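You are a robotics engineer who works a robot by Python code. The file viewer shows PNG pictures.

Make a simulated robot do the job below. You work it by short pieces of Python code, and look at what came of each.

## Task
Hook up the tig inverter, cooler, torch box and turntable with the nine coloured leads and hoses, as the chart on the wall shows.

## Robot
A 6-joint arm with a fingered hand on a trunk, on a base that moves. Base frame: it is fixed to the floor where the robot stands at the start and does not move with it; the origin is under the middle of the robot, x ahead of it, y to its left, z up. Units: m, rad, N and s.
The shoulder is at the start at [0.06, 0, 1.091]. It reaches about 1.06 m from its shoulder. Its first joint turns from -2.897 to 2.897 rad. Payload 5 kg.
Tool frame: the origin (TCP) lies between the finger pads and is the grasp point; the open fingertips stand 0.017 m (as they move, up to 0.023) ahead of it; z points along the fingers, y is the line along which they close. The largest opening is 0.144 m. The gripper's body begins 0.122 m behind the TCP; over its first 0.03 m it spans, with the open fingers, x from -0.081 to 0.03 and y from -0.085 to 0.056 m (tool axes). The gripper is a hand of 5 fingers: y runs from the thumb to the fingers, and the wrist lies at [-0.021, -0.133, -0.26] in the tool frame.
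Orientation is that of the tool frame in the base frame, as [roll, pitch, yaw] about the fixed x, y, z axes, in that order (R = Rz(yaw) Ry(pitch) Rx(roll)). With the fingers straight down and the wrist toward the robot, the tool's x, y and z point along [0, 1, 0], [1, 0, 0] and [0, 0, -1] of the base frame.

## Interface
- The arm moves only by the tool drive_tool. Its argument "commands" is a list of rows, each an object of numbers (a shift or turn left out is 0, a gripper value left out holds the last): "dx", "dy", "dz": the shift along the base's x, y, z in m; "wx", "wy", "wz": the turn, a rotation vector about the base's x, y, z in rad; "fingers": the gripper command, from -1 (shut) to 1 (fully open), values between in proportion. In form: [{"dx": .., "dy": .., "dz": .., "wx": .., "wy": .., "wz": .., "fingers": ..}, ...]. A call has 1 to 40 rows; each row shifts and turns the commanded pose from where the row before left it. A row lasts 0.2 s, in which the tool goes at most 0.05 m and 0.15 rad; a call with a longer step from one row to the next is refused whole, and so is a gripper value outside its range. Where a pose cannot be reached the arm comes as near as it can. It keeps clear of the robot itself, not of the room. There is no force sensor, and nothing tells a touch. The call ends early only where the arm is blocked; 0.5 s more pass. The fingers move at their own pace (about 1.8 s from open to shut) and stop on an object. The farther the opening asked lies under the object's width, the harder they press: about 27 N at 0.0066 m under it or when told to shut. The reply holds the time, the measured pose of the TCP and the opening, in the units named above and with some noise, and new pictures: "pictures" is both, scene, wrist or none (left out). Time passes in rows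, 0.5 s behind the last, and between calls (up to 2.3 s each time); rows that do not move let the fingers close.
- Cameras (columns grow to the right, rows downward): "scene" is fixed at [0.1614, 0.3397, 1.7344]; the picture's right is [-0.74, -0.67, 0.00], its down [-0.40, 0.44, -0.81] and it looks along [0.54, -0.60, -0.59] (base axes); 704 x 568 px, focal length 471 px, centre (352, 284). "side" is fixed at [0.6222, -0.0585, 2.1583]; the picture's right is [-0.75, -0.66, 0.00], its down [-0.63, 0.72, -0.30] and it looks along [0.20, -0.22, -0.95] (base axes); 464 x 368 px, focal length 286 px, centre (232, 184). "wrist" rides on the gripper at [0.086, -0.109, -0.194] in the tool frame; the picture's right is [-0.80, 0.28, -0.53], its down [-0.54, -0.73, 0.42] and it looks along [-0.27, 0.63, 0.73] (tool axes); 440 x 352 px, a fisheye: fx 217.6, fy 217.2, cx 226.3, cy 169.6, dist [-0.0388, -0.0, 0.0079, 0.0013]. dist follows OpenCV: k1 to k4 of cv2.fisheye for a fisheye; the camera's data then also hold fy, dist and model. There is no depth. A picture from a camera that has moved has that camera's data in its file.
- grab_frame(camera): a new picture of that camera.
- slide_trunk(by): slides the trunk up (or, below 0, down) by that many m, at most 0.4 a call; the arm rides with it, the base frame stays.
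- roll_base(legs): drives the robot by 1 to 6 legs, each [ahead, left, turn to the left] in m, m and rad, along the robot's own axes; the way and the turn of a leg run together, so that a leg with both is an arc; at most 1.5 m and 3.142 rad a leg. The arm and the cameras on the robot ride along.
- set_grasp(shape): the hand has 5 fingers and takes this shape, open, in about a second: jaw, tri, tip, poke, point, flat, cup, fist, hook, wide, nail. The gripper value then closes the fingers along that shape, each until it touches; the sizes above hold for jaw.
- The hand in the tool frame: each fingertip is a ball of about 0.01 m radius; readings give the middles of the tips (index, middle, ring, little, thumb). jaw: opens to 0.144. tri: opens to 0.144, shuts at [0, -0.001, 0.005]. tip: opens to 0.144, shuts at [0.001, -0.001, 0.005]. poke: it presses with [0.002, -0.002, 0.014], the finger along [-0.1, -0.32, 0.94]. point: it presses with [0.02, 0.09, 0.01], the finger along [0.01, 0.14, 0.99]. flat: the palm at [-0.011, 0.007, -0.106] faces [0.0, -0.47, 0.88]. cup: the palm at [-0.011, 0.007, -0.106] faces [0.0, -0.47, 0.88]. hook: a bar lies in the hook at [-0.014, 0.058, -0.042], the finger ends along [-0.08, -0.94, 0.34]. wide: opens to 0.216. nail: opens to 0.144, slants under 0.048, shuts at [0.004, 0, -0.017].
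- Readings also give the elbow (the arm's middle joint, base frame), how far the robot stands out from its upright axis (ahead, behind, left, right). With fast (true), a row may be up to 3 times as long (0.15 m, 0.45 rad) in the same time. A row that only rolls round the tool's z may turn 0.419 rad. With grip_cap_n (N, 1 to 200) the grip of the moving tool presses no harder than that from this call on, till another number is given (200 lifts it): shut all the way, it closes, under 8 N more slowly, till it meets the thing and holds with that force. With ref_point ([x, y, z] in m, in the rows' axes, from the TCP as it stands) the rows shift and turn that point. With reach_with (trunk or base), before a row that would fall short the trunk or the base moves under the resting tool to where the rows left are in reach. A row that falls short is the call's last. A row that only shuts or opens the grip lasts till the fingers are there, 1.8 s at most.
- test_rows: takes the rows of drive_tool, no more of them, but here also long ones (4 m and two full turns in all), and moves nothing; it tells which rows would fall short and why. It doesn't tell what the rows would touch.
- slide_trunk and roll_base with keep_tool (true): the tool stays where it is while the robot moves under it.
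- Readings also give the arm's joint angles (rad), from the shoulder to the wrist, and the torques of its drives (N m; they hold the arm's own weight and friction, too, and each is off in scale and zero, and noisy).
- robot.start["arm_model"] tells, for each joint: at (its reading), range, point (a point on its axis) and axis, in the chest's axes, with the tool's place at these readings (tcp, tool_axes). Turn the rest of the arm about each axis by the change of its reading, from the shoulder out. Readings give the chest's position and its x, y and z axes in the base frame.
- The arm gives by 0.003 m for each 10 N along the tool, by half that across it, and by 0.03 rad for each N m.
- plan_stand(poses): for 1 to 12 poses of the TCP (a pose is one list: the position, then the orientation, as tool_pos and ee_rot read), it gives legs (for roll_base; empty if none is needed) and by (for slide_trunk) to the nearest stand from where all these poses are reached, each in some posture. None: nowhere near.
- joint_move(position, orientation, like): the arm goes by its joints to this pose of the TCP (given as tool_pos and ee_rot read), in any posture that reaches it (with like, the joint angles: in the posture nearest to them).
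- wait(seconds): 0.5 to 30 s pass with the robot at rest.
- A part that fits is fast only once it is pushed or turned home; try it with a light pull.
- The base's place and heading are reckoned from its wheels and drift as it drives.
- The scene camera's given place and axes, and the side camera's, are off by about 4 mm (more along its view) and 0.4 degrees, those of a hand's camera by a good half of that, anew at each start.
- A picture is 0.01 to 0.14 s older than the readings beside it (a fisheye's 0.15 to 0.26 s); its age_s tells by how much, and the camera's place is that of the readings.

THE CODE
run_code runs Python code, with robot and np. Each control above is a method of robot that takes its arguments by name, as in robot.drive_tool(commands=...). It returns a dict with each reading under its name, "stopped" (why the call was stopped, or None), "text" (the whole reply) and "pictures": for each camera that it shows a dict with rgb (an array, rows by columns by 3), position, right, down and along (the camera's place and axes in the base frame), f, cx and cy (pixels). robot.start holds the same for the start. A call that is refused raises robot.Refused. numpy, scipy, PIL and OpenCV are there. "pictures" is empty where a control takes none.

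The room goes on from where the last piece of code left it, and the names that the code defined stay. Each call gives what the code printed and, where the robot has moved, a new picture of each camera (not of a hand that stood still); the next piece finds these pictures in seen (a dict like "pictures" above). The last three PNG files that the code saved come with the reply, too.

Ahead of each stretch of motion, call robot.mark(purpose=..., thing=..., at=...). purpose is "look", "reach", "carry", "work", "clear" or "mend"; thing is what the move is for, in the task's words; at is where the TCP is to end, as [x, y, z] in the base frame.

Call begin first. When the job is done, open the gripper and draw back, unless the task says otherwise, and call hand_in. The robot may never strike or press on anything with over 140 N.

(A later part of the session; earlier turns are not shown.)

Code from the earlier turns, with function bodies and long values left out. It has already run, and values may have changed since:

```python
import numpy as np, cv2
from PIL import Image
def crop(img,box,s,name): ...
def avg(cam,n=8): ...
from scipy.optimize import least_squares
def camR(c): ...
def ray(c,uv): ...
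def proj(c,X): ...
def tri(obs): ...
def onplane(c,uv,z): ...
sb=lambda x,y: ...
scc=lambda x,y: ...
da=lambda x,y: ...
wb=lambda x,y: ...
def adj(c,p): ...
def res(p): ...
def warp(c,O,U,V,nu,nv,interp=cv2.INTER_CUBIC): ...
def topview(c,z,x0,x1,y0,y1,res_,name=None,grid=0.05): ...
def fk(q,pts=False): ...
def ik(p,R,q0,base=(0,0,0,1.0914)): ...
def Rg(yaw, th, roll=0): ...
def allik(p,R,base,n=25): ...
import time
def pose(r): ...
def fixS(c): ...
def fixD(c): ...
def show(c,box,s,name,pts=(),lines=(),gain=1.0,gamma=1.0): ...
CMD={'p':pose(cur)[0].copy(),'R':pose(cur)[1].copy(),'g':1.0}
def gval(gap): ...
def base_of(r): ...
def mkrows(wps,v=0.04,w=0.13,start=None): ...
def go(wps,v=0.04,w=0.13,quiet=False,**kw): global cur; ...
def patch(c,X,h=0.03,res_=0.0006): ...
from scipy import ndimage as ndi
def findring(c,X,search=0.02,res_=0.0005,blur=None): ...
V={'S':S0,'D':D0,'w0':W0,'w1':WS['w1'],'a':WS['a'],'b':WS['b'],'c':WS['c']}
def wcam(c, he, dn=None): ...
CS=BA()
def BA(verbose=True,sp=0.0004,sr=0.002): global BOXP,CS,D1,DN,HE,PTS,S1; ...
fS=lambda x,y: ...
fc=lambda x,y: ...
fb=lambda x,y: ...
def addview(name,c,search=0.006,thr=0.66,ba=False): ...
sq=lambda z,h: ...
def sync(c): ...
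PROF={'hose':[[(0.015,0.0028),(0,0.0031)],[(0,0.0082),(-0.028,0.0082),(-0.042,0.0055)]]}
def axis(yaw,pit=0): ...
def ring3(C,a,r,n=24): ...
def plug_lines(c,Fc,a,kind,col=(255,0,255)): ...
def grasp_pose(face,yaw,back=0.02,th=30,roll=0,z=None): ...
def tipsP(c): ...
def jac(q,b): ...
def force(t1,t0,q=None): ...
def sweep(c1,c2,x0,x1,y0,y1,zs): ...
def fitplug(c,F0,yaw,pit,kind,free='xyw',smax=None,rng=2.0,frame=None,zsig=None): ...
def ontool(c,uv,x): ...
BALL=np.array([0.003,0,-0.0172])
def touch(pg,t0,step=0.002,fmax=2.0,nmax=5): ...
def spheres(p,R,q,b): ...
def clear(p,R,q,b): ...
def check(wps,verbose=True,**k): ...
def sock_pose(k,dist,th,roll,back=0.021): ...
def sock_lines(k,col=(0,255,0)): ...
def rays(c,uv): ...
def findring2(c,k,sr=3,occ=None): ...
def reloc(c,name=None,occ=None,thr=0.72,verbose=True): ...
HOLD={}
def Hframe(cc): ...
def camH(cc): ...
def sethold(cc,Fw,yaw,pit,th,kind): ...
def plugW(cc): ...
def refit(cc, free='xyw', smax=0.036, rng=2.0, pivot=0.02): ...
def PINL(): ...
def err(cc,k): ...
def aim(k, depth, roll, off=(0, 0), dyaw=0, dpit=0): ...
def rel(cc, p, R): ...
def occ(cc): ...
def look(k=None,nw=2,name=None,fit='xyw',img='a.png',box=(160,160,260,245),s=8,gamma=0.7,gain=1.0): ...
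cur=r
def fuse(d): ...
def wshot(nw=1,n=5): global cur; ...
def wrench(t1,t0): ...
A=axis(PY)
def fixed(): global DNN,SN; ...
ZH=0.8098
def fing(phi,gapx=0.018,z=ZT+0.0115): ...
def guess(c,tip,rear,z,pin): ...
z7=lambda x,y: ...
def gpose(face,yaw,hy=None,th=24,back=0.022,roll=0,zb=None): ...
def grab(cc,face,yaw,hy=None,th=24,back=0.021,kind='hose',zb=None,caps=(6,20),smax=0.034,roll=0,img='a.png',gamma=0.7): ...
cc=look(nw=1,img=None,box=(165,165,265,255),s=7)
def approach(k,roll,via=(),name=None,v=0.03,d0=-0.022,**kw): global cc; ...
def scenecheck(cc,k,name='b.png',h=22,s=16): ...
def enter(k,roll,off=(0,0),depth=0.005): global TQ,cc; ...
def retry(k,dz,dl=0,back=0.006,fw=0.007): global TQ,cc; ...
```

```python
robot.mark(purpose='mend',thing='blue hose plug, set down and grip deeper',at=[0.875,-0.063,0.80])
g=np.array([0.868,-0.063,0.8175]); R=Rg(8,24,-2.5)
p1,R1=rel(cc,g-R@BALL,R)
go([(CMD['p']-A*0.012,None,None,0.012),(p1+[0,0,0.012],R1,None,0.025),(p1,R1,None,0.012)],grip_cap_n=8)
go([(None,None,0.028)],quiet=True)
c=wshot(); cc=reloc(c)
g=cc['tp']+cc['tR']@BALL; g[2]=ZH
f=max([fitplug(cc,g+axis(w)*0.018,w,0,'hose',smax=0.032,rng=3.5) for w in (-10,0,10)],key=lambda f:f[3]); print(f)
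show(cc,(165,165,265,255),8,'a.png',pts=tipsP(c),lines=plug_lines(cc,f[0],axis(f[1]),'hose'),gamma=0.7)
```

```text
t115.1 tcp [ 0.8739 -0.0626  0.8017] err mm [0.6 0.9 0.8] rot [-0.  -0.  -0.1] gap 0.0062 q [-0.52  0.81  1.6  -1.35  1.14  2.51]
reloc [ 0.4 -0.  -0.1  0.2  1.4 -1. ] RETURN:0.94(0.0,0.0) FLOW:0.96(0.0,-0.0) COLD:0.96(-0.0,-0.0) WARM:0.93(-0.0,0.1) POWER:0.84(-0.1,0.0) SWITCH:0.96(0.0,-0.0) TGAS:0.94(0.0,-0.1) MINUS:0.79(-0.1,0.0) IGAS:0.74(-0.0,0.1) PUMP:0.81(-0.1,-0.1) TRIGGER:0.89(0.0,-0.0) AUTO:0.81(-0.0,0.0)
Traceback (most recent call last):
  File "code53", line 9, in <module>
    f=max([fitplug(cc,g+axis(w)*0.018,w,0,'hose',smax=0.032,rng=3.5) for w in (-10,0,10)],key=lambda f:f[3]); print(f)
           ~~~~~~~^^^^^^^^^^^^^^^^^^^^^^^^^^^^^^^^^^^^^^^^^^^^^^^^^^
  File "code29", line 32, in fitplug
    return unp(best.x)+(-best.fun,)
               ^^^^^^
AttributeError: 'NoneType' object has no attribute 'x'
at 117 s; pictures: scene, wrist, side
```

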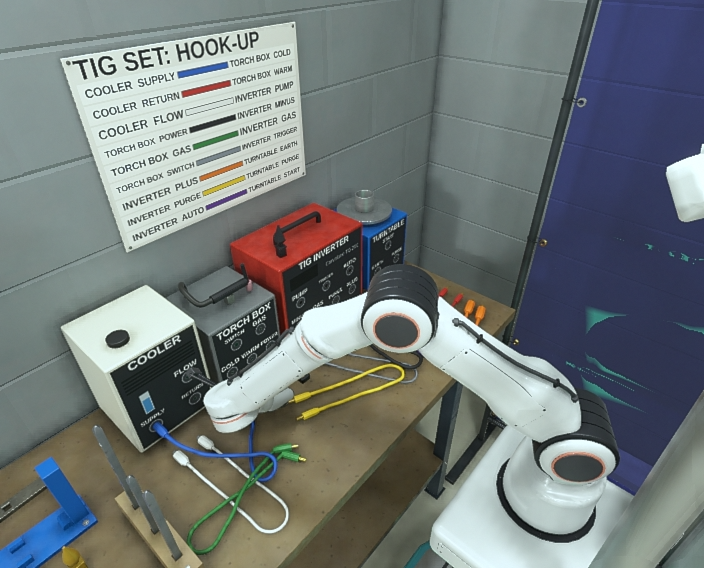

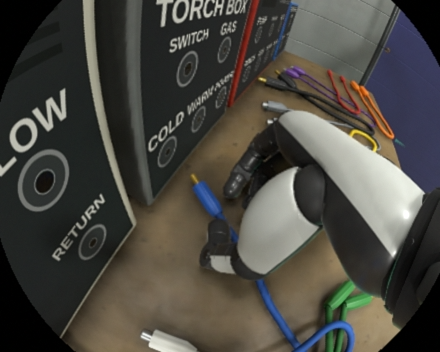

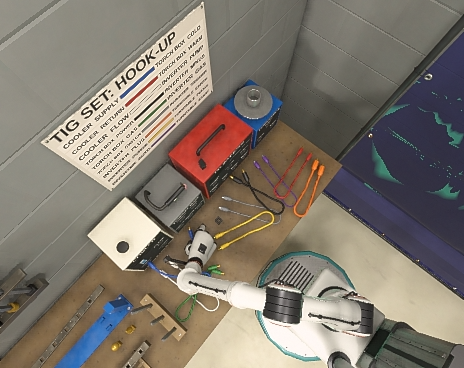

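```python
import re,inspect
_fit0=fitplug
def fitplug(c,F0,yaw,pit,kind,free='xyw',smax=None,rng=2.0):
    try: return _fit0(c,F0,yaw,pit,kind,free,smax,rng)
    except AttributeError: return (np.array(F0),yaw,pit,0.)
F_,y_=guess(cc,(192,175),(219,216),ZH,0.015); f=fitplug(cc,F_,y_,0,'hose'); print(f)
face,yaw=f[0],f[1]
a=show(cc,(165,160,265,250),7,None,pts=tipsP(c),lines=plug_lines(cc,f[0],axis(f[1]),'hose'),gamma=0.7)
fixed(); b=topview(SN,0.808,0.58,0.895,-0.12,0.2,0.0005,None)[:630]
Image.fromarray(np.hstack([a[:b.shape[0]],b])).save('a.png')
for hy,th in [(-5,24),(-12,24),(-20,24),(-25,24)]:
    pg,R=gpose(face,yaw,hy,th,0.02,-2.5); print(hy,end=' '); check([(pg+[0,0,0.012],R),(pg,R)])
```

```text
(array([ 0.9107, -0.0791,  0.8098]), np.float64(-31.92005713159563), 0.0, np.float64(4.84766657033125))
-5 rows 3 ikerr 0.0000 jump 0.14 marg 0.54 qend [-0.51  0.96  1.34 -1.27  1.37  2.42] clear {'cam-cool': 12}
-12 rows 4 ikerr 0.0000 jump 0.14 marg 0.53 qend [-0.51  1.02  1.22 -1.24  1.5   2.4 ] clear {'cam-cool': -3}
-20 rows 5 ikerr 0.0000 jump 0.16 marg 0.53 qend [-0.5   1.1   1.08 -1.24  1.67  2.36] clear {'cam-cool': -19}
-25 rows 6 ikerr 0.0000 jump 0.16 marg 0.52 qend [-0.5   1.15  0.97 -1.24  1.78  2.33] clear {'cam-cool': -19, 'stalk-cool': 23, 'thumb-cool': 26}
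at 117 s; pictures: a.png
```

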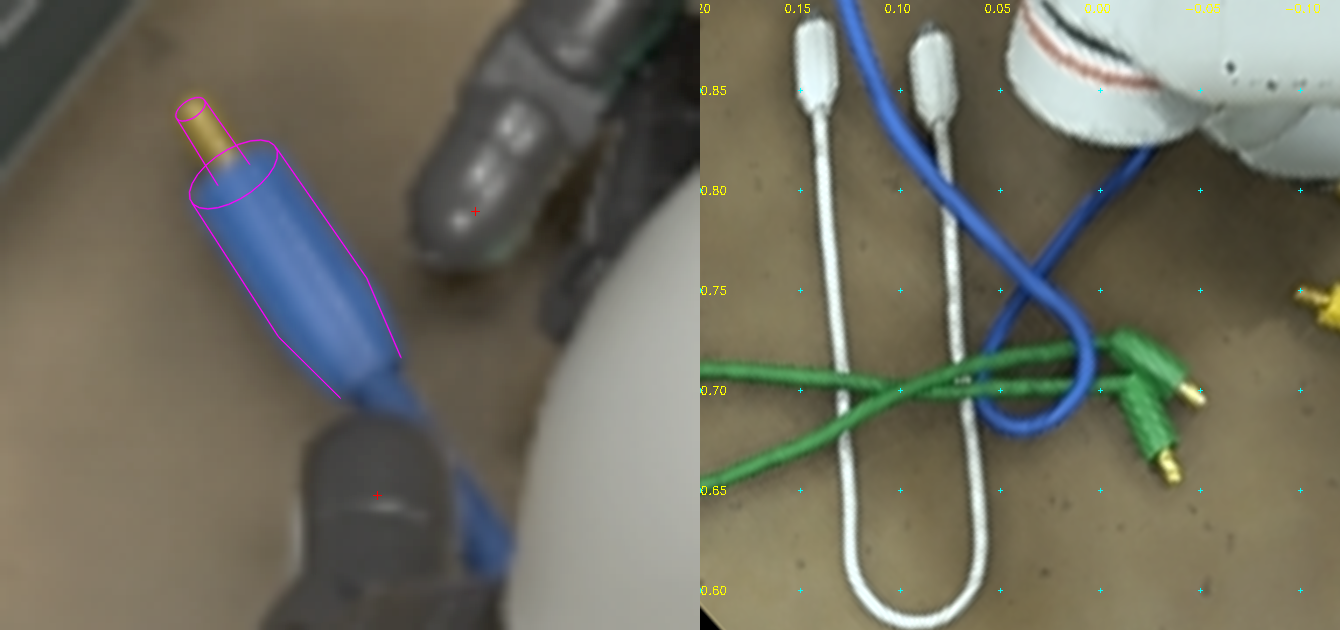

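```python
ZB=0.8105
pg,Rp=gpose(face,yaw,-6,24,0.019,-2.5)
p1,R1=rel(cc,pg,Rp)
go([(CMD['p']+[0,0,0.012],None,0.032),(p1+[0,0,0.019],R1),(p1+[0,0,0.006],R1,None,0.013)],quiet=True)
c=wshot(); cc=reloc(c,verbose=False); f=fitplug(cc,face,yaw,0,'hose',smax=0.03); print(f,cc['tp']-pg)
c1,a=grab(cc,f[0],f[1],-6,back=0.019,roll=-2.5)
```

```text
(array([ 0.9096, -0.0787,  0.8098]), np.float64(-30.969631057167188), 0.0, np.float64(4.858439451904619)) [-0.0004 -0.0017  0.0063]
down [-0.2 -0.3  3.9] ball [ 0.893  -0.0677  0.8132]
closed gap 0.0108 F [13.4 -2.9 14.8] yaw -14.0 pit -0.7 score 4.63 tipsmid H [-2.7  2.7 17.4]
at 123 s; pictures: scene, wrist, side, a.png
```

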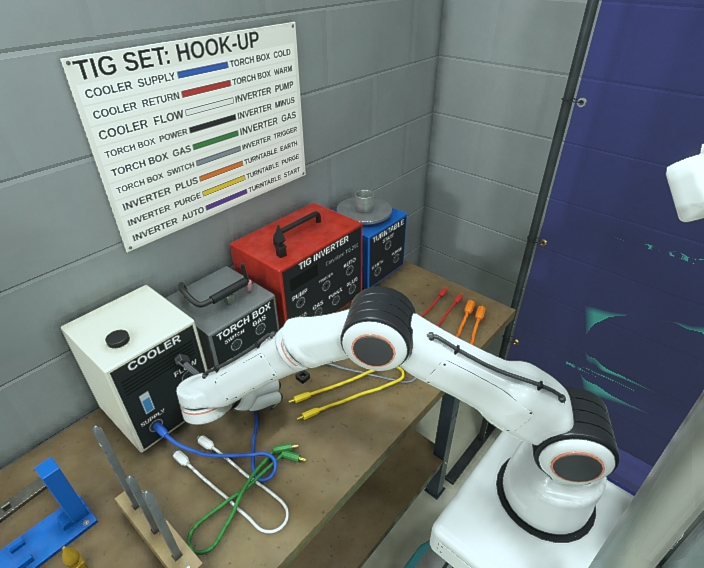

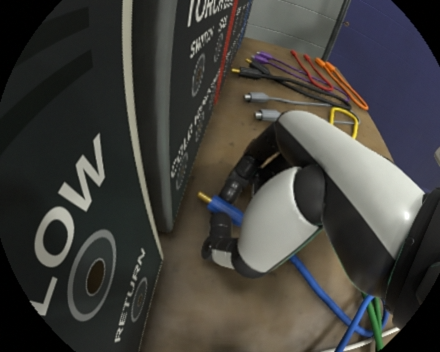

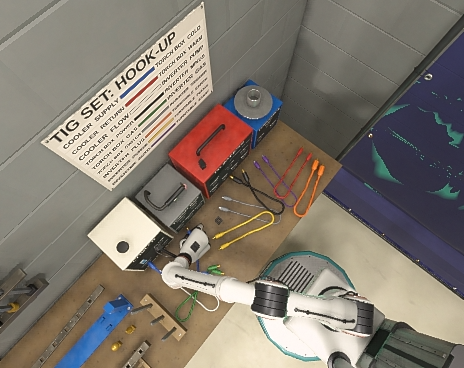

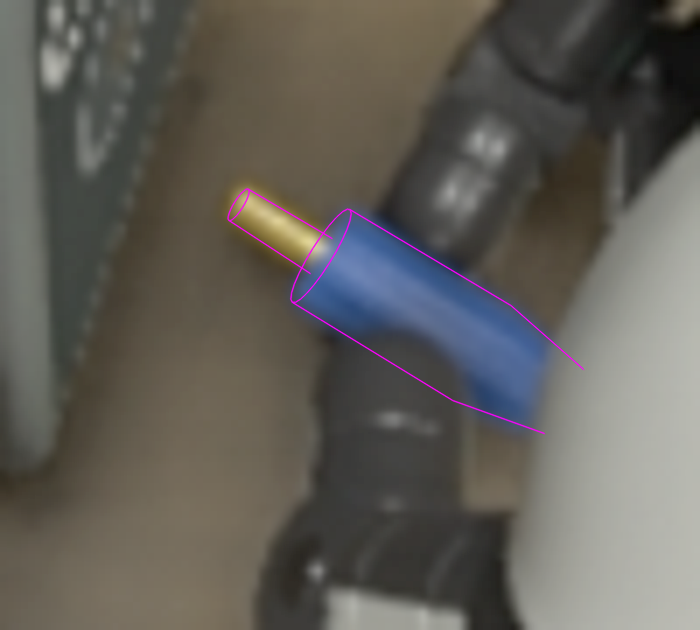

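```python
from scipy.optimize import minimize
def edge_model(c,Fc,a,kind,smax=None,pin=True):
    P=[];N=[]
    for pi,part in enumerate(PROF[kind]):
        if pi==0 and not pin: continue
        ss=np.array([q[0] for q in part]);rr=np.array([q[1] for q in part])
        s=np.arange(ss[0]-0.0015,max(ss[-1],-(smax or 1))+0.001,-0.0012); r=np.interp(-s,-ss,rr)
        C=Fc+a*s[:,None]; n=np.cross(a,C-c['position']); n/=np.linalg.norm(n,axis=1)[:,None]
        for sg in(1,-1): P.append(C+sg*n*r[:,None]); N.append(sg*n)
        C=Fc+a*ss[0]; v=C-c['position']; n=np.cross(a,v); n/=np.linalg.norm(n); m=np.cross(a,n)
        if m@(v-a*(a@v))*(a@v)>0: m=-m
        t=np.radians([-50,-25,0,25,50] if pi==0 else [-72,-62,-52,52,62,72])
        P.append(C+rr[0]*(np.cos(t)[:,None]*m+np.sin(t)[:,None]*n)); N.append(np.tile(a,(len(t),1)))
    P=np.vstack(P);N=np.vstack(N);uv=proj(c,P);d=proj(c,P+1e-3*N)-uv;d/=np.linalg.norm(d,axis=1)[:,None]
    return uv,d
def lab(c):
    if '_lab' not in c or c.get('_id')!=id(c['rgb']): c['_lab']=cv2.cvtColor(c['rgb'],cv2.COLOR_RGB2LAB).astype(np.float32); c['_id']=id(c['rgb'])
    return c['_lab']
def escore(c,Fc,a,kind,smax=None,pin=True):
    img=lab(c); uv,d=edge_model(c,Fc,a,kind,smax,pin); U=np.vstack([uv+0.6*d,uv-0.6*d])
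    v=np.stack([ndi.map_coordinates(img[...,k],[U[:,1]-.5,U[:,0]-.5],order=3,mode='nearest',prefilter=False) for k in range(3)],1); n=len(uv)
    return np.mean(np.sqrt(np.linalg.norm((v[:n]-v[n:])*[1,1.5,1.5],axis=1)+1))
def fitmulti(cs,F0,yaw,kind,pit=0,free='xyzwp',smax=None,n=4):
    sc={'x':1e-3,'y':1e-3,'z':1e-3,'w':3.,'p':3.}
    def unp(x):
        d=dict(zip(free,x));g=lambda k:d.get(k,0)*sc[k]; return np.array(F0)+[g('x'),g('y'),g('z')],yaw+g('w'),pit+g('p')
    def cost(x):
        Fc,w,p=unp(x); return -np.mean([escore(c,Fc,axis(w,p),kind,smax) for c in cs])
    os=[]
    for k in range(n):
        x0=np.random.default_rng(k).uniform(-1,1,len(free))*(k>0)
        os.append(minimize(cost,x0,method='Nelder-Mead',options=dict(initial_simplex=np.vstack([x0,x0+0.8*np.eye(len(free))]),xatol=0.02,fatol=1e-4)))
    o=min(os,key=lambda o:o.fun); return unp(o.x)+(-o.fun,)
BA(False,sp=0.0005,sr=0.0013); print(HE,BOXP[:10])
print('B1',fitmulti([CS[k] for k in 'hidc'],[0.8755,-0.0102,0.8105],5,'hose',smax=0.03))
print('B1',fitmulti([CS[k] for k in 'id'],[0.8755,-0.0102,0.8105],5,'hose',smax=0.03,free='xyzw'))
print('B2',fitmulti([CS[k] for k in 'hc'],[0.853,-0.061,0.8105],-34,'hose',smax=0.04))
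ims=[topview(CS[k],0.8125,0.81,0.90,0.06,0.11,0.0002,None,0.01) for k in('h','i','l','n','p')]
Image.fromarray(np.hstack(ims)).save('a.png')
```

```text
[ 0.0025  0.0013 -0.0008  0.0006 -0.0016  0.0022] [ 0.9369  0.9406  0.9451  0.9498 -0.0187 -0.0172 -0.0169 -0.0175  0.8618  0.0749]
B1 (array([ 0.8744, -0.0097,  0.8117]), np.float64(6.713283775736462), np.float64(0.11626754537376474), np.float64(5.580610530930417))
B1 (array([ 0.8746, -0.01  ,  0.811 ]), np.float64(6.476704590859308), 0.0, np.float64(5.530980073408843))
B2 (array([ 0.8517, -0.0593,  0.8147]), np.float64(-33.624923611704055), np.float64(9.58127743131801), np.float64(5.28880487774318))
at 123 s; pictures: a.png
```

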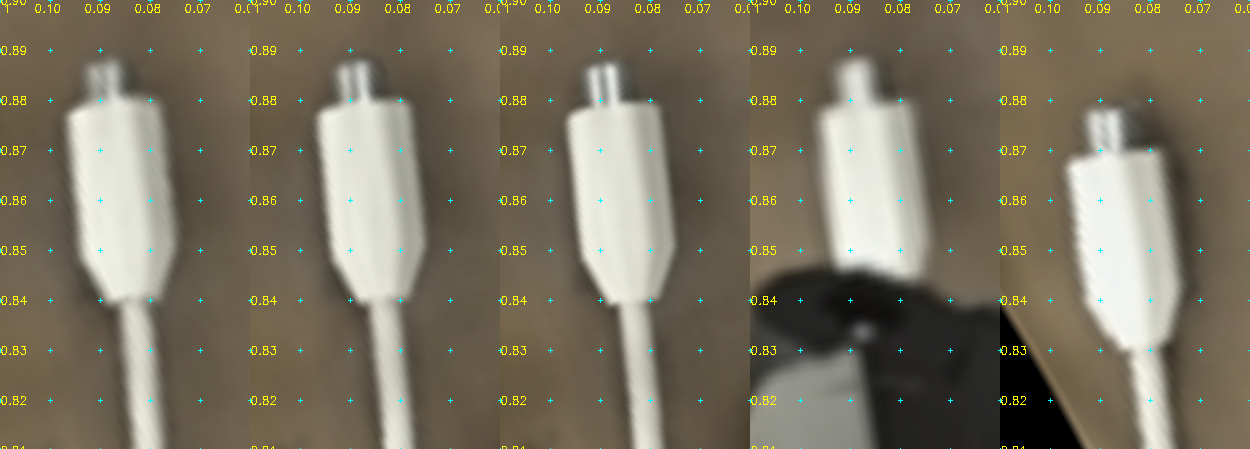

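```python
ZH=0.8112; ZT=0.8035; ZB=0.8112
c1=reloc(c1['raw'] if 'raw' in c1 else wshot(0),verbose=False)
Fw,Aw=plugW(c1); Fw[2]=ZH; f=fitplug(c1,Fw,np.degrees(np.arctan2(Aw[1],Aw[0])),0,'hose',smax=0.034); sethold(c1,f[0],f[1],0,24,'hose'); print(HOLD)
robot.mark(purpose='carry',thing='blue hose plug to torch box COLD',at=[0.92,-0.063,0.845])
p1,R1=rel(c1,*aim('COLD',-0.007,10))
path=[(CMD['p']+[-0.002,0,0.01],None,None,0.008),(p1+[-0.006,0,-0.015],R1,None,0.02),(p1,R1,None,0.016)]
if check(path): go(path,grip_cap_n=10,quiet=True)
cc=look('COLD',nw=1,img=None,s=7)
im0=show(c1,(160,160,260,245),7,None,lines=plug_lines(c1,f[0],axis(f[1]),'hose'),gamma=0.7)
Image.fromarray(np.hstack([im0,cc['im']])).save('a.png')
```

```text
{'th': 24, 'kind': 'hose', 'F': array([ 0.0132, -0.0023,  0.0164]), 'yaw': np.float64(-13.998014035905008), 'pit': np.float64(-0.6791427603796427)}
rows 8 ikerr 0.0000 jump 0.16 marg 0.51 qend [-0.4   0.67  1.68 -1.17  0.81  2.43] clear {'cam-cool': 10}
rings 9 corr [ 0.9  0.7 -0. ] gap 0.0098 hold face [13.7 -4.1 16.4] yaw -22.0 pit -0.7 grip [-4.9  3.4 16.6] score 4.95
COLD tip depth -7.6 left -4.8 up -2.9 mm | yaw -8.0 pit -1.7 | face gap 22.4
at 126 s; pictures: scene, wrist, side, a.png
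```

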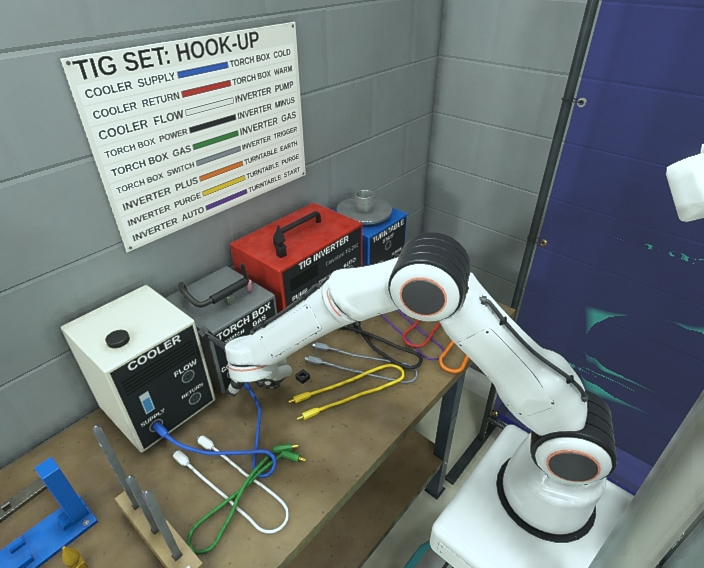

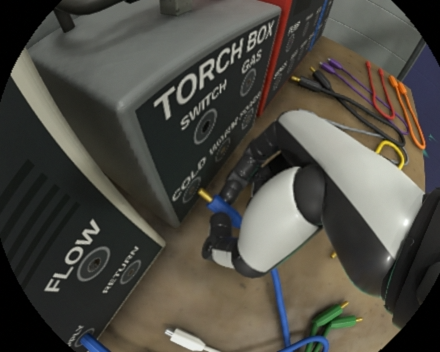

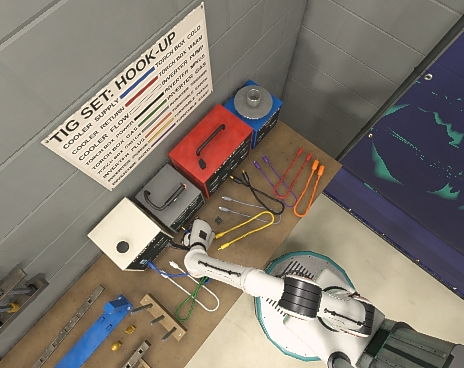

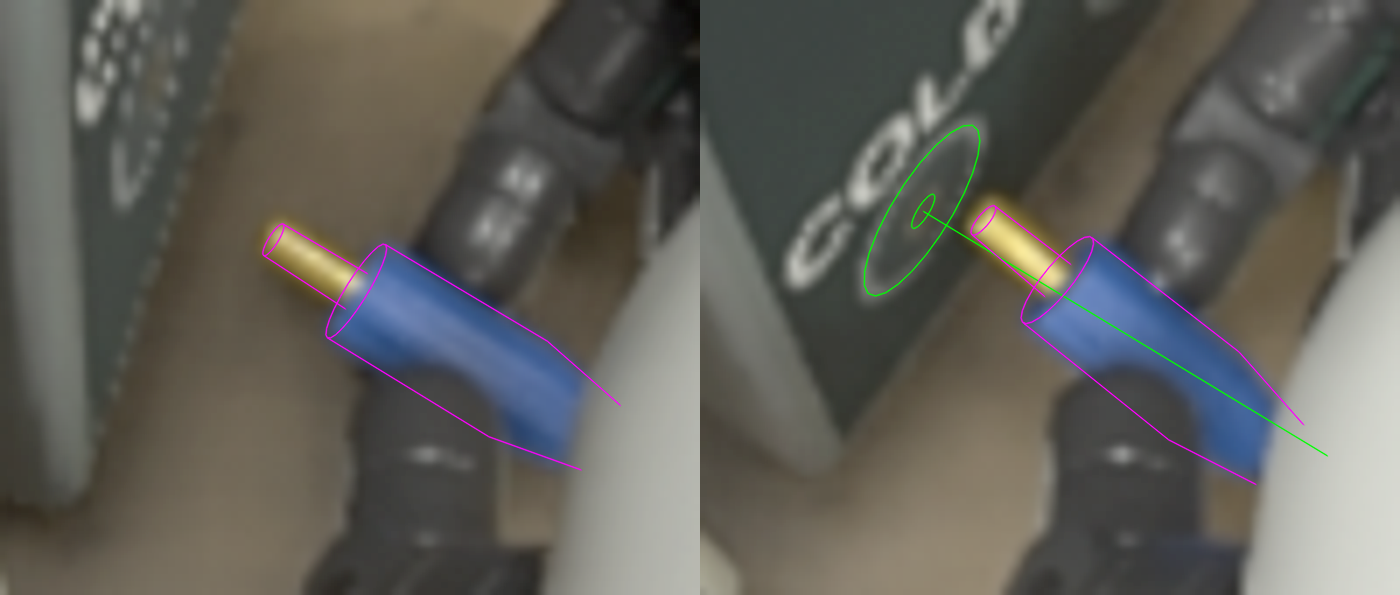

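```python
def pinlen(c,Fc,a,kind='hose',plot=False):
    L=PROF[kind][0][0][0]; s=np.arange(-0.009,L+0.007,0.0001); rgb=c['rgb'].astype(np.float32)
    n=np.cross(a,Fc-c['position']); n/=np.linalg.norm(n)
    pr=0
    for o in(-0.001,0,0.001):
        uv=proj(c,Fc+a*s[:,None]+n*o); pr=pr+np.stack([ndi.map_coordinates(rgb[...,k],[uv[:,1]-.5,uv[:,0]-.5],order=3) for k in range(3)],1)/3
    y=(pr[:,0]+pr[:,1])/2-pr[:,2]
    mid=np.median(y[(s>0.004)&(s<L-0.004)]); lo=np.median(y[s<-0.004]); hi=np.median(y[s>L+0.004])
    i0=np.where((y>(lo+mid)/2))[0][0]; i1=np.where(y>(hi+mid)/2)[0][-1]
    v=c['position']-Fc; v/=np.linalg.norm(v); d=v@a; k=np.sqrt(1-d*d)
    return 'dot %.2f base %.2f tip %.2f vis(proj) %.2f  levels %d %d %d'%(d,s[i0]*1e3,(s[i1]-L)*1e3,(s[i1]-s[i0])*1e3*k,lo,mid,hi)
for k in 'hidc':
    f=fitplug(CS[k],np.array([0.8745,-0.0098,0.8113]),6.5,0,'hose',smax=0.03); print(k,pinlen(CS[k],f[0],axis(f[1])))
for k,F_,w in [('n',[0.8424,-0.0186,0.8112],-111),('o',[0.888,0.0088,0.8112],-48.5),('l',[0.8717,-0.0066,0.8112],6.3)]:
    f=fitplug(CS[k],np.array(F_),w,0,'hose',smax=0.03); print(k,pinlen(CS[k],f[0],axis(f[1])))
f=fitplug(c1,Fw,-20,0,'hose',smax=0.034); print('c1',pinlen(c1,f[0],axis(f[1])))
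print('now',pinlen(cc,*plugW(cc)))
H0=dict(HOLD)
for k,F_,w in [('k',[0.0132,0.0027,0.0164],1.8),('m',[0.0132,0.0027,0.0164],2.2),('p',[0.0148,0.001,0.0164],-12.7)]:
    c_=reloc(V[k],verbose=False); HOLD.update(F=np.array(F_),yaw=w,pit=0); refit(c_); print(k,pinlen(c_,*plugW(c_)))
HOLD.update(H0)
```

```text
h dot -0.22 base 1.70 tip 0.20 vis(proj) 13.16  levels -88 90 34
i dot -0.16 base 1.50 tip 0.50 vis(proj) 13.81  levels -74 95 33
d dot 0.04 base 0.20 tip 0.90 vis(proj) 15.69  levels -81 78 25
c dot -0.04 base 0.70 tip 1.40 vis(proj) 15.69  levels -101 70 30
n dot -0.26 base 1.60 tip 0.80 vis(proj) 13.70  levels -85 76 32
o dot -0.18 base 1.20 tip 0.60 vis(proj) 14.18  levels -75 73 20
l dot -0.09 base 0.50 tip 0.90 vis(proj) 15.34  levels -74 85 27
c1 dot -0.20 base 0.60 tip 1.20 vis(proj) 15.29  levels -70 77 17
now dot -0.26 base -1.10 tip 1.20 vis(proj) 16.69  levels -78 107 3
hold face [13.1  3.1 16.4] yaw 1.6 pit 0.0 grip [-6.9  2.5 16.4] score 4.99
k dot -0.06 base 0.30 tip 0.90 vis(proj) 15.58  levels -61 82 12
hold face [13.3  2.9 16.4] yaw 2.1 pit 0.0 grip [-6.7  2.2 16.4] score 4.54
m dot -0.05 base 0.20 tip 0.40 vis(proj) 15.18  levels -56 76 6
hold face [14.6  1.1 16.4] yaw -12.8 pit 0.0 grip [-4.9  5.5 16.4] score 4.74
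p dot -0.18 base 0.10 tip 1.20 vis(proj) 15.84  levels -65 96 14
at 126 s; pictures: none, as the robot has not moved
```

```python
HEX={'hose':dict(R=0.0087,L1=0.028,L2=0.042,R2=0.006,pr=0.003,pl=0.015)}
def facets(Fc,a,phi,kind):
    h=HEX[kind]; u=np.cross([0,0,1.],a);u/=np.linalg.norm(u);v=np.cross(a,u)
    def rg(s,r,n,ph=0): t=ph+np.arange(n)*2*np.pi/n; return Fc+a*s+r*(np.cos(t)[:,None]*u+np.sin(t)[:,None]*v)
    r0,r1,r2=rg(0,h['R'],6,phi),rg(-h['L1'],h['R'],6,phi),rg(-h['L2'],h['R2'],6,phi)
    Fs=[np.array([r0[i],r1[i],r1[(i+1)%6],r0[(i+1)%6]]) for i in range(6)]+[np.array([r1[i],r2[i],r2[(i+1)%6],r1[(i+1)%6]]) for i in range(6)]+[r0]
    return Fs,np.vstack([rg(0,h['pr'],16),rg(h['pl'],h['pr'],16)])
def render(c,Fc,a,phi,kind,box,S=8,sig=0.75):
    x0,y0,x1,y1=box; lab_=np.zeros(((y1-y0)*S,(x1-x0)*S),np.uint8); Fs,pin=facets(Fc,a,phi,kind); C=Fc-a*0.015
    T=lambda P:np.round(((proj(c,P)-[x0,y0])*S-0.5)*16).astype(np.int32)
    front=(c['position']-Fc)@a>0
    dp=lambda:cv2.fillConvexPoly(lab_,cv2.convexHull(T(pin)),14,8,4)
    if not front: dp()
    for i,P in enumerate(Fs):
        n=np.cross(P[1]-P[0],P[2]-P[0]); m=P.mean(0); n*=np.sign(n@(m-C))
        if n@(c['position']-m)>0: cv2.fillConvexPoly(lab_,T(P),i+1,8,4)
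    if front: dp()
    return lab_
def cover(lab_,ids,S,sig):
    h,w=lab_.shape; M=np.isin(lab_,ids).astype(np.float32).reshape(h//S,S,w//S,S).mean((1,3)); return ndi.gaussian_filter(M,sig)
def chroma_cost(c,Fc,a,phi,kind,box,W,ret=False,sig=0.8):
    x0,y0,x1,y1=box; I=c['rgb'][y0:y1,x0:x1].astype(np.float32); lab_=render(c,Fc,a,phi,kind,box)
    B=[cover(lab_,[i,i+6],8,sig) for i in range(1,7)]+[cover(lab_,[13],8,sig),cover(lab_,[14],8,sig)]
    fg=sum(B); yy,xx=np.mgrid[0:y1-y0,0:x1-x0]/30.-0.7
    B+=[(1-fg)*g for g in(1,xx,yy,xx*yy,xx*xx,yy*yy)]
    Y=np.stack([(I[...,0]+I[...,1])/2-I[...,2],0.35*I.mean(2)],-1)
    Am=np.stack([b[W] for b in B],1); y=Y[W]
    reg=np.zeros((7,len(B)))
    for i in range(7): reg[i,:7]=-0.7/7; reg[i,i]+=0.7
    x=np.linalg.lstsq(np.vstack([Am,reg]),np.vstack([y,np.zeros((7,2))]),rcond=None)[0]; r=Am@x-y
    if ret: return np.stack(B,-1)@x,Y
    return np.mean(np.sqrt(25+r**2).sum(1))
def photofit(cH,F0,yaw,pit,kind,zg,pits,back=0.018):
    a=axis(yaw,pit); h=HEX[kind]
    P=np.vstack([ring3(F0+a*(h['pl']+0.004),a,0.007),ring3(F0+a*0.002,a,0.012),ring3(F0-a*0.009,a,0.012)]); P2=np.vstack([ring3(F0,a,0.004),ring3(F0-a*0.034,a,0.004)])
    uv=proj(cH,np.vstack([P,P2])); box=tuple(np.r_[np.floor(uv.min(0))-3,np.ceil(uv.max(0))+3].astype(int))
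    W=np.zeros((box[3]-box[1],box[2]-box[0]),np.uint8); cv2.fillConvexPoly(W,cv2.convexHull((proj(cH,P)-box[:2]).astype(np.int32)),1)
    W=W>0; out=[]
    base=proj(cH,np.array([F0,F0-a*0.03,F0+a*0.015]))
    for p in pits:
        def un(x):
            aa=axis(x[2],p); return np.array([x[0]*1e-3,x[1]*1e-3,zg+aa[2]*back]),aa
        def g(x):
            Fc,aa=un(x); q=proj(cH,np.array([Fc,Fc-aa*0.03,Fc+aa*0.015])); d=base[2]-base[1]; n=np.array([-d[1],d[0]])/np.linalg.norm(d)
            return np.r_[(q-base)@n,(q[0]-base[0])@d/np.linalg.norm(d)]
        x0=least_squares(g,[F0[0]*1e3,F0[1]*1e3,yaw]).x; best=None
        for ph in(0,0.35,0.7):
            o=minimize(lambda z:chroma_cost(cH,*un([x0[0]+z[0],x0[1]+z[1],x0[2]]),ph+z[2]*0.3,kind,box,W),np.zeros(3),method='Nelder-Mead',options=dict(initial_simplex=np.vstack([np.zeros(3),0.6*np.eye(3)]),xatol=0.06,fatol=0.005))
            if best is None or o.fun<best[0]: best=(o.fun,p,x0[2],*(x0[:2]+o.x[:2]),ph+o.x[2]*0.3)
        out.append(best)
    return np.array(out)
t=time.time(); print(np.round(photofit(camH(cc),HOLD['F'],HOLD['yaw'],HOLD['pit'],'hose',0.0164,np.arange(0,37,6)),2),time.time()-t)
for k,F_,w in [('k',[0.0131,0.0031,0.0164],1.6),('p',[0.0146,0.0011,0.0164],-12.8)]:
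    c_=reloc(V[k],verbose=False); print(k,np.round(photofit(camH(c_),np.array(F_),w,0,'hose',0.0164,np.arange(-12,25,6))[:,:3],2).tolist())
for k in 'hid':
    f=fitplug(CS[k],np.array([0.8745,-0.0098,0.8113]),6.5,0,'hose',smax=0.03); print(k,np.round(photofit(CS[k],f[0],f[1],0,'hose',0.8113,np.arange(-12,13,6))[:,:2],2).tolist())
show(cc,(190,180,245,232),16,'a.png',gamma=0.8)
```

```text
[[ 16.89   0.   -21.62  11.8   -3.56   0.74]
 [ 15.52   6.   -18.58  12.15  -2.74   0.8 ]
 [ 14.57  12.   -15.45  12.63  -1.98   0.79]
 [ 13.86  18.   -12.16  12.64  -0.99   0.69]
 [ 13.62  24.    -8.6   12.71  -0.07   0.73]
 [ 14.45  30.    -4.62  12.97   0.91   0.25]
 [ 15.63  36.    -0.02  13.36   1.66   0.18]] 17.972439765930176
k [[14.92, -12.0, -5.01], [14.01, -6.0, -1.66], [13.58, 0.0, 1.6], [13.68, 6.0, 4.87], [14.25, 12.0, 8.23], [15.14, 18.0, 11.77], [15.94, 24.0, 15.61]]
p [[17.22, -12.0, -19.09], [15.85, -6.0, -15.91], [14.73, 0.0, -12.8], [13.99, 6.0, -9.69], [13.89, 12.0, -6.49], [14.21, 18.0, -3.12], [14.98, 24.0, 0.54]]
h [[12.87, -12.0], [12.27, -6.0], [12.1, 0.0], [12.29, 6.0], [12.71, 12.0]]
i [[13.69, -12.0], [12.84, -6.0], [12.52, 0.0], [12.8, 6.0], [13.23, 12.0]]
d [[13.34, -12.0], [12.85, -6.0], [12.65, 0.0], [12.56, 6.0], [12.9, 12.0]]
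at 126 s; pictures: a.png
```

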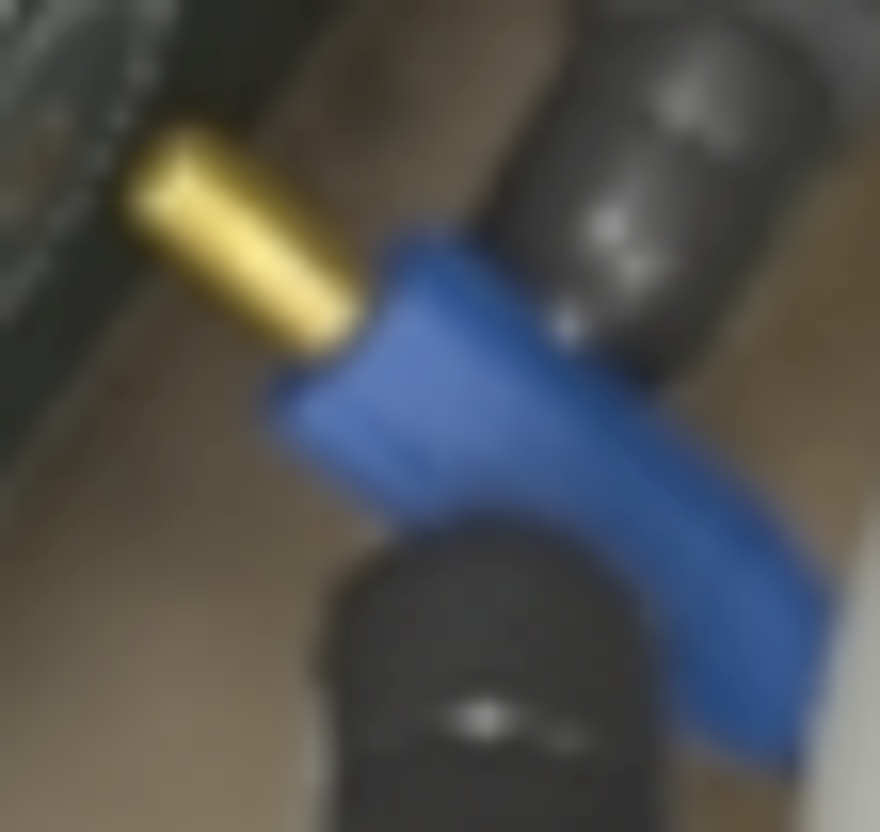

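```python
def pfit(cc,span=9,step=4.5,back=None):
    back=HOLD.get('back',0.018) if back is None else back
    zg=HOLD['F'][2]-axis(HOLD['yaw'],HOLD['pit'])[2]*back; p0=HOLD['pit']
    o=photofit(camH(cc),HOLD['F'],HOLD['yaw'],HOLD['pit'],HOLD['kind'],zg,p0+np.arange(-span,span+.1,step),back)
    for _ in range(2):
        i=np.argmin(o[:,0])
        if 0<i<len(o)-1: break
        e=photofit(camH(cc),HOLD['F'],HOLD['yaw'],HOLD['pit'],HOLD['kind'],zg,o[i,1]+(np.array([-2,-1]) if i==0 else np.array([1,2]))*step,back); o=np.vstack([e,o] if i==0 else [o,e])
    i=np.argmin(o[:,0]); s=slice(max(i-2,0),i+3); q=np.polyfit(o[s,1],o[s,0],2); p=float(np.clip(-q[1]/2/q[0],o[s,1].min(),o[s,1].max())) if q[0]>0 else o[i,1]
    ev=lambda j:np.polyval(np.polyfit(o[s,1],o[s,j],1),p)
    w=ev(2); HOLD.update(pit=p,yaw=w,F=np.array([ev(3)*1e-3,ev(4)*1e-3,zg+axis(w,p)[2]*back]))
    print('pfit',dict(zip(np.round(o[:,1]).astype(int).tolist(),np.round(o[:,0],2).tolist())),'-> pit %.1f yaw %.1f'%(p,w),'grip',np.round((HOLD['F']-axis(w,p)*back)*1e3,1))
HOLD.update(pit=22.,yaw=-9.8,F=np.array([0.0127,-0.0004,0.0164+0.018*np.sin(np.radians(22))]),back=0.018); err(cc,'COLD')
for dp,ro in [(10,15),(10,22),(8,25)]:
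    print(dp,ro,end=' '); check([rel(cc,*aim('COLD',-0.004,ro,dpit=dp)),rel(cc,*aim('COLD',0.005,ro,dpit=dp))])
go([rel(cc,*aim('COLD',-0.004,18,dpit=9))+(None,0.01)],grip_cap_n=20,quiet=True)
def look(k=None,nw=1,name=None,fit='full',img='a.png',box=(160,160,260,245),s=7,gamma=0.7,gain=1.0):
    c=wshot(nw); cc=reloc(c,name,occ=occ(wcam(c,HE)),verbose=False); print('rings',len(cc['obs']),'corr',np.round((cc['tp']-cc['tp0'])*1e3,1),'gap',c['gap'],end=' ')
    if fit: refit(cc,'xyw')
    if fit=='full': pfit(cc)
    if k: err(cc,k)
    cc['im']=show(cc,box,s,img,lines=(sock_lines(k) if k else [])+plug_lines(cc,*plugW(cc),HOLD['kind']),gamma=gamma,gain=gain)
    return cc
cc=look('COLD',s=8)
```

```text
COLD tip depth -10.5 left -0.6 up 10.6 mm | yaw -0.1 pit 22.7 | face gap 24.3
10 15 rows 3 ikerr 0.0000 jump 0.27 marg 0.84 qend [-0.33  0.75  1.45 -0.79  0.96  1.88] clear {'cam-cool': -8, 'knuckle-torch': 7}
10 22 rows 4 ikerr 0.0000 jump 0.21 marg 0.77 qend [-0.28  0.72  1.5  -0.62  0.84  1.79] clear {'knuckle-torch': 5, 'cam-cool': 13}
8 25 rows 4 ikerr 0.0000 jump 0.26 marg 0.80 qend [-0.25  0.73  1.47 -0.51  0.86  1.68] clear {'knuckle-torch': 2, 'cam-cool': 20, 'thumb-torch': 29}
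rings 0 corr [0. 0. 0.] gap 0.0059 hold face [10.9  2.5 23.1] yaw -9.3 pit 22.0 grip [-7.4  5.5 15.7] score 3.74
pfit {4: 18.91, 8: 18.57, 13: 18.4, 18: 18.45, 22: 18.75, 26: 19.21, 31: 19.72} -> pit 13.9 yaw -13.7 grip [-3.4  9.8 16.4]
COLD tip depth -4.9 left 7.0 up -1.9 mm | yaw -1.1 pit 0.2 | face gap 19.9
at 131 s; pictures: scene, wrist, side, a.png
```

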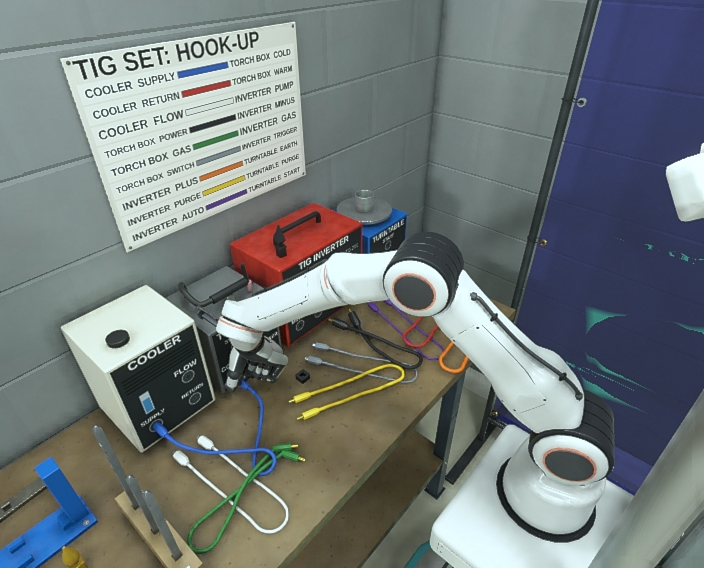

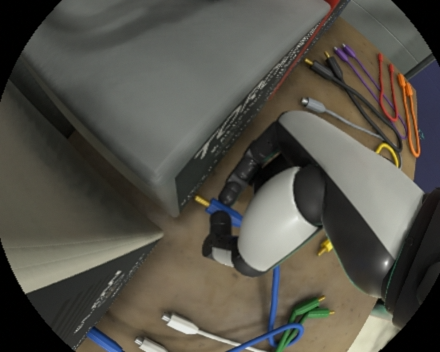

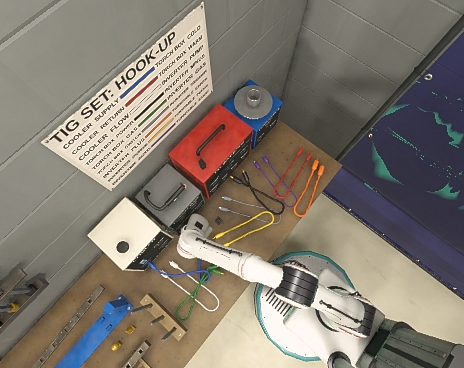

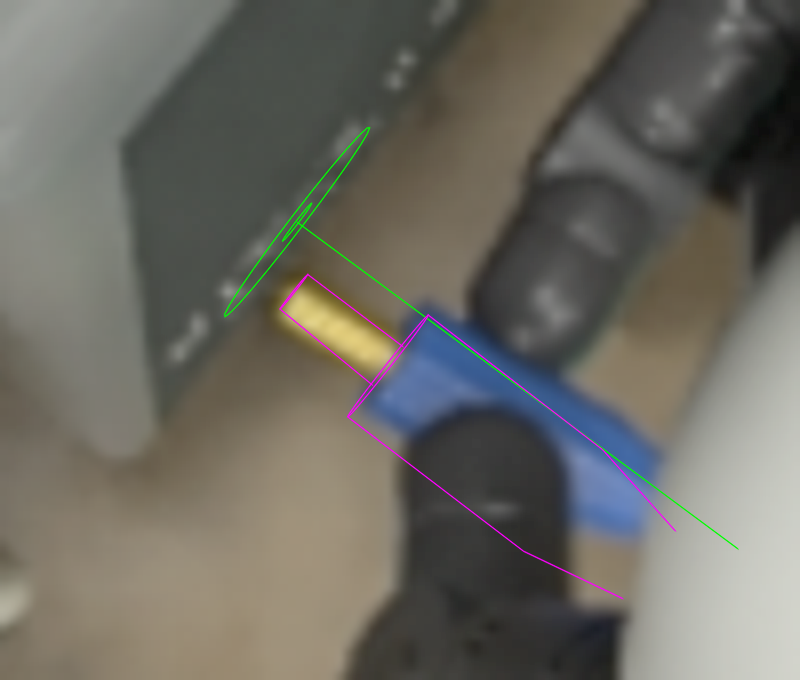

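```python
def linefit(cc,span=12,smax=0.034,pin=True):
    cH=camH(cc); back=HOLD.get('back',0.018); g0=HOLD['F']-axis(HOLD['yaw'],HOLD['pit'])*back; p=HOLD['pit']
    un=lambda x:(g0+[x[0]*1e-3,x[1]*1e-3,0]+axis(HOLD['yaw']+3*x[2],p)*back,axis(HOLD['yaw']+3*x[2],p))
    cost=lambda x:-escore(cH,*un(x),HOLD['kind'],smax,pin)
    G=[np.array([a,b,w/3.]) for a in(-3,-1.5,0,1.5,3) for b in np.arange(-4,4.1,1) for w in np.arange(-span,span+.1,2)]
    G.sort(key=cost)
    o=min([minimize(cost,x0,method='Nelder-Mead',options=dict(initial_simplex=np.vstack([x0,x0+0.5*np.eye(3)]),xatol=0.02,fatol=1e-4)) for x0 in G[:4]],key=lambda o:o.fun)
    HOLD.update(F=un(o.x)[0],yaw=HOLD['yaw']+3*o.x[2]); return -o.fun
def tipsH(cc): return (Rg(0,HOLD['th'])@cc['tips'][[0,4]].T).T
def zfix(cc,w=1.0,bias=0.0):
    # slide the plug along the view ray till it lies midway between the tips
    T=tipsH(cc); m=T.mean(0); a=axis(HOLD['yaw'],HOLD['pit']); s=(m-HOLD['F'])@a; g=HOLD['F']+a*s
    v=camH(cc)['position']-g; v/=v[2]; dz=w*(m[1]+bias-g[1])/v[1]
    HOLD['F']=HOLD['F']+v*dz; HOLD['back']=-s
    print('zfix dz %.1f'%(dz*1e3),'tips mid',np.round(m*1e3,1),'sep %.1f'%(np.linalg.norm(T[0]-T[1])*1e3),'grip',np.round((g+v*dz)*1e3,1),'back %.1f'%(-s*1e3))
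HOLD.update(pit=12.,yaw=-6.,F=np.array([0.0125,0.0025,0.018]))
print(linefit(cc),HOLD); pfit(cc); zfix(cc); err(cc,'COLD')
show(cc,(160,160,260,245),8,'a.png',lines=sock_lines('COLD')+plug_lines(cc,*plugW(cc),'hose'),pts=tipsP(cc),gamma=0.7); scenecheck(cc,'COLD')
```

```text
4.922000091409647 {'th': 24, 'kind': 'hose', 'F': array([0.014 , 0.0032, 0.018 ]), 'yaw': np.float64(-4.815366594116602), 'pit': 12.0, 'back': 0.018}
pfit {3: 15.73, 8: 15.33, 12: 15.03, 16: 14.97, 21: 15.32} -> pit 14.4 yaw -3.4 grip [-3.5  4.5 14.3]
zfix dz -4.6 tips mid [-2.9  2.1 16.8] sep 28.9 grip [-2.2  2.1 10. ] back 16.6
COLD tip depth -5.4 left 7.2 up -8.7 mm | yaw 8.2 pit 3.7 | face gap 20.2
at 131 s; pictures: a.png, b.png
```

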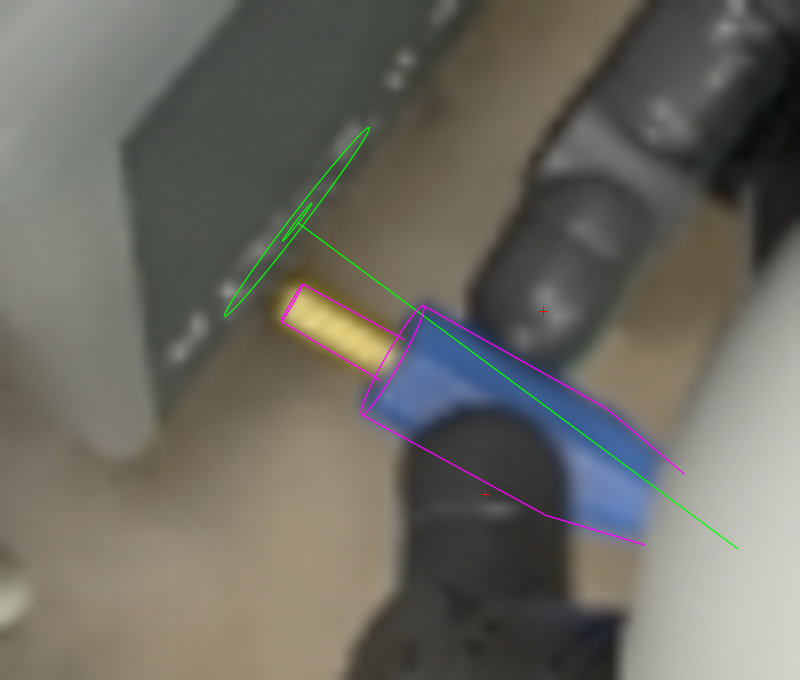

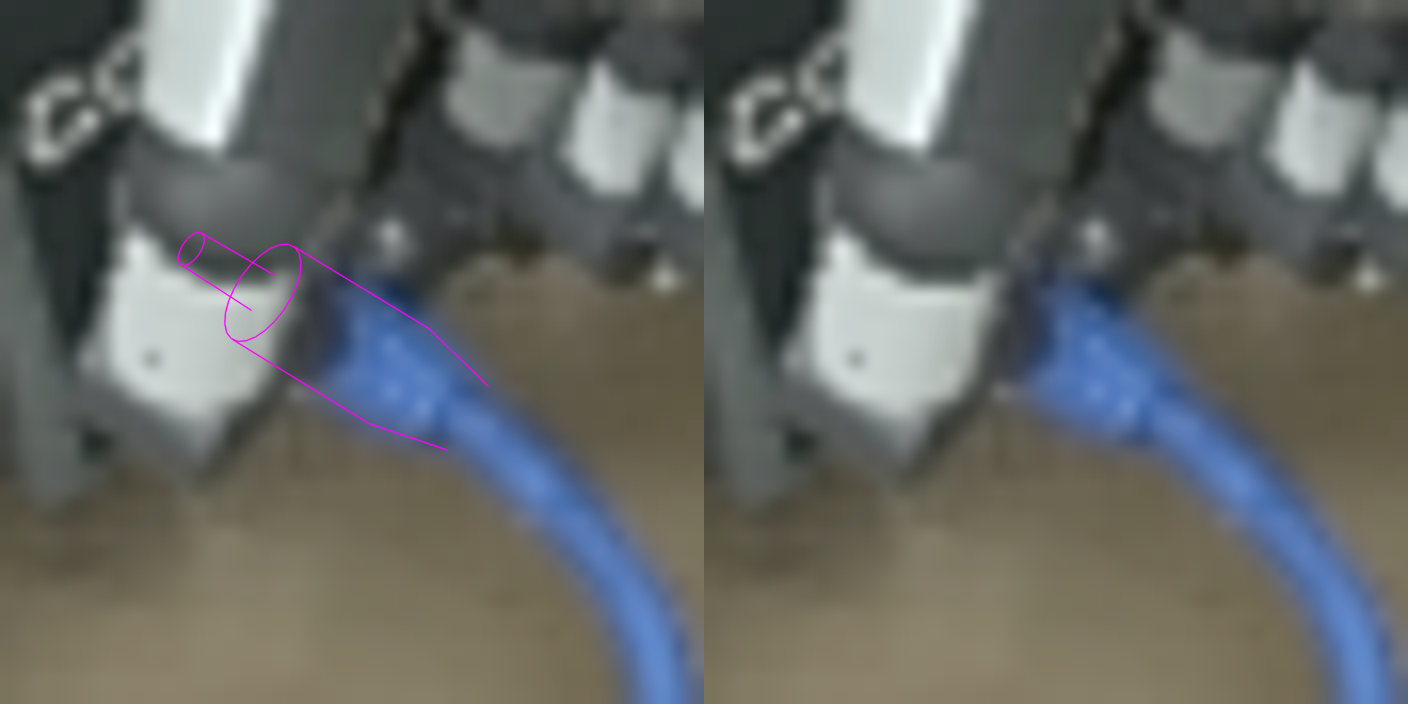

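```python
def look(k=None,nw=1,name=None,fit='full',img='a.png',box=(160,160,260,245),s=7,gamma=0.7,gain=1.0,zw=0.8):
    c=wshot(nw); cc=reloc(c,name,occ=occ(wcam(c,HE)),verbose=False); print('rings',len(cc['obs']),'corr',np.round((cc['tp']-cc['tp0'])*1e3,1),'gap',c['gap'],end=' ')
    if fit: print('line %.2f'%linefit(cc))
    if fit=='full': pfit(cc); zfix(cc,zw)
    if k: err(cc,k)
    cc['im']=show(cc,box,s,img,lines=(sock_lines(k) if k else [])+plug_lines(cc,*plugW(cc),HOLD['kind']),gamma=gamma,gain=gain)
    return cc
path=[rel(cc,*aim('COLD',-0.003,22,dpit=5,dyaw=4))+(None,0.012)]
if check(path+[rel(cc,*aim('COLD',0.015,22,dpit=8,dyaw=4))]): go(path,quiet=True)
cc=look('COLD',s=8)
```

```text
rows 2 ikerr 0.0000 jump 0.06 marg 1.06 qend [-0.29  0.72  1.49 -0.69  0.84  1.94] clear {'knuckle-torch': 4, 'cam-cool': 20, 'thumb-torch': 24}
rings 0 corr [0. 0. 0.] gap 0.0058 line 4.74
pfit {5: 15.98, 10: 15.55, 14: 15.22, 19: 15.13, 23: 15.43} -> pit 17.2 yaw -1.1 grip [-1.9  1.8 10. ]
zfix dz 0.4 tips mid [-2.9  2.1 16.8] sep 28.9 grip [-0.9  2.  10.7] back 15.6
COLD tip depth -2.0 left 0.0 up 1.7 mm | yaw 5.2 pit 8.7 | face gap 16.8
at 133 s; pictures: scene, wrist, side, a.png
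```

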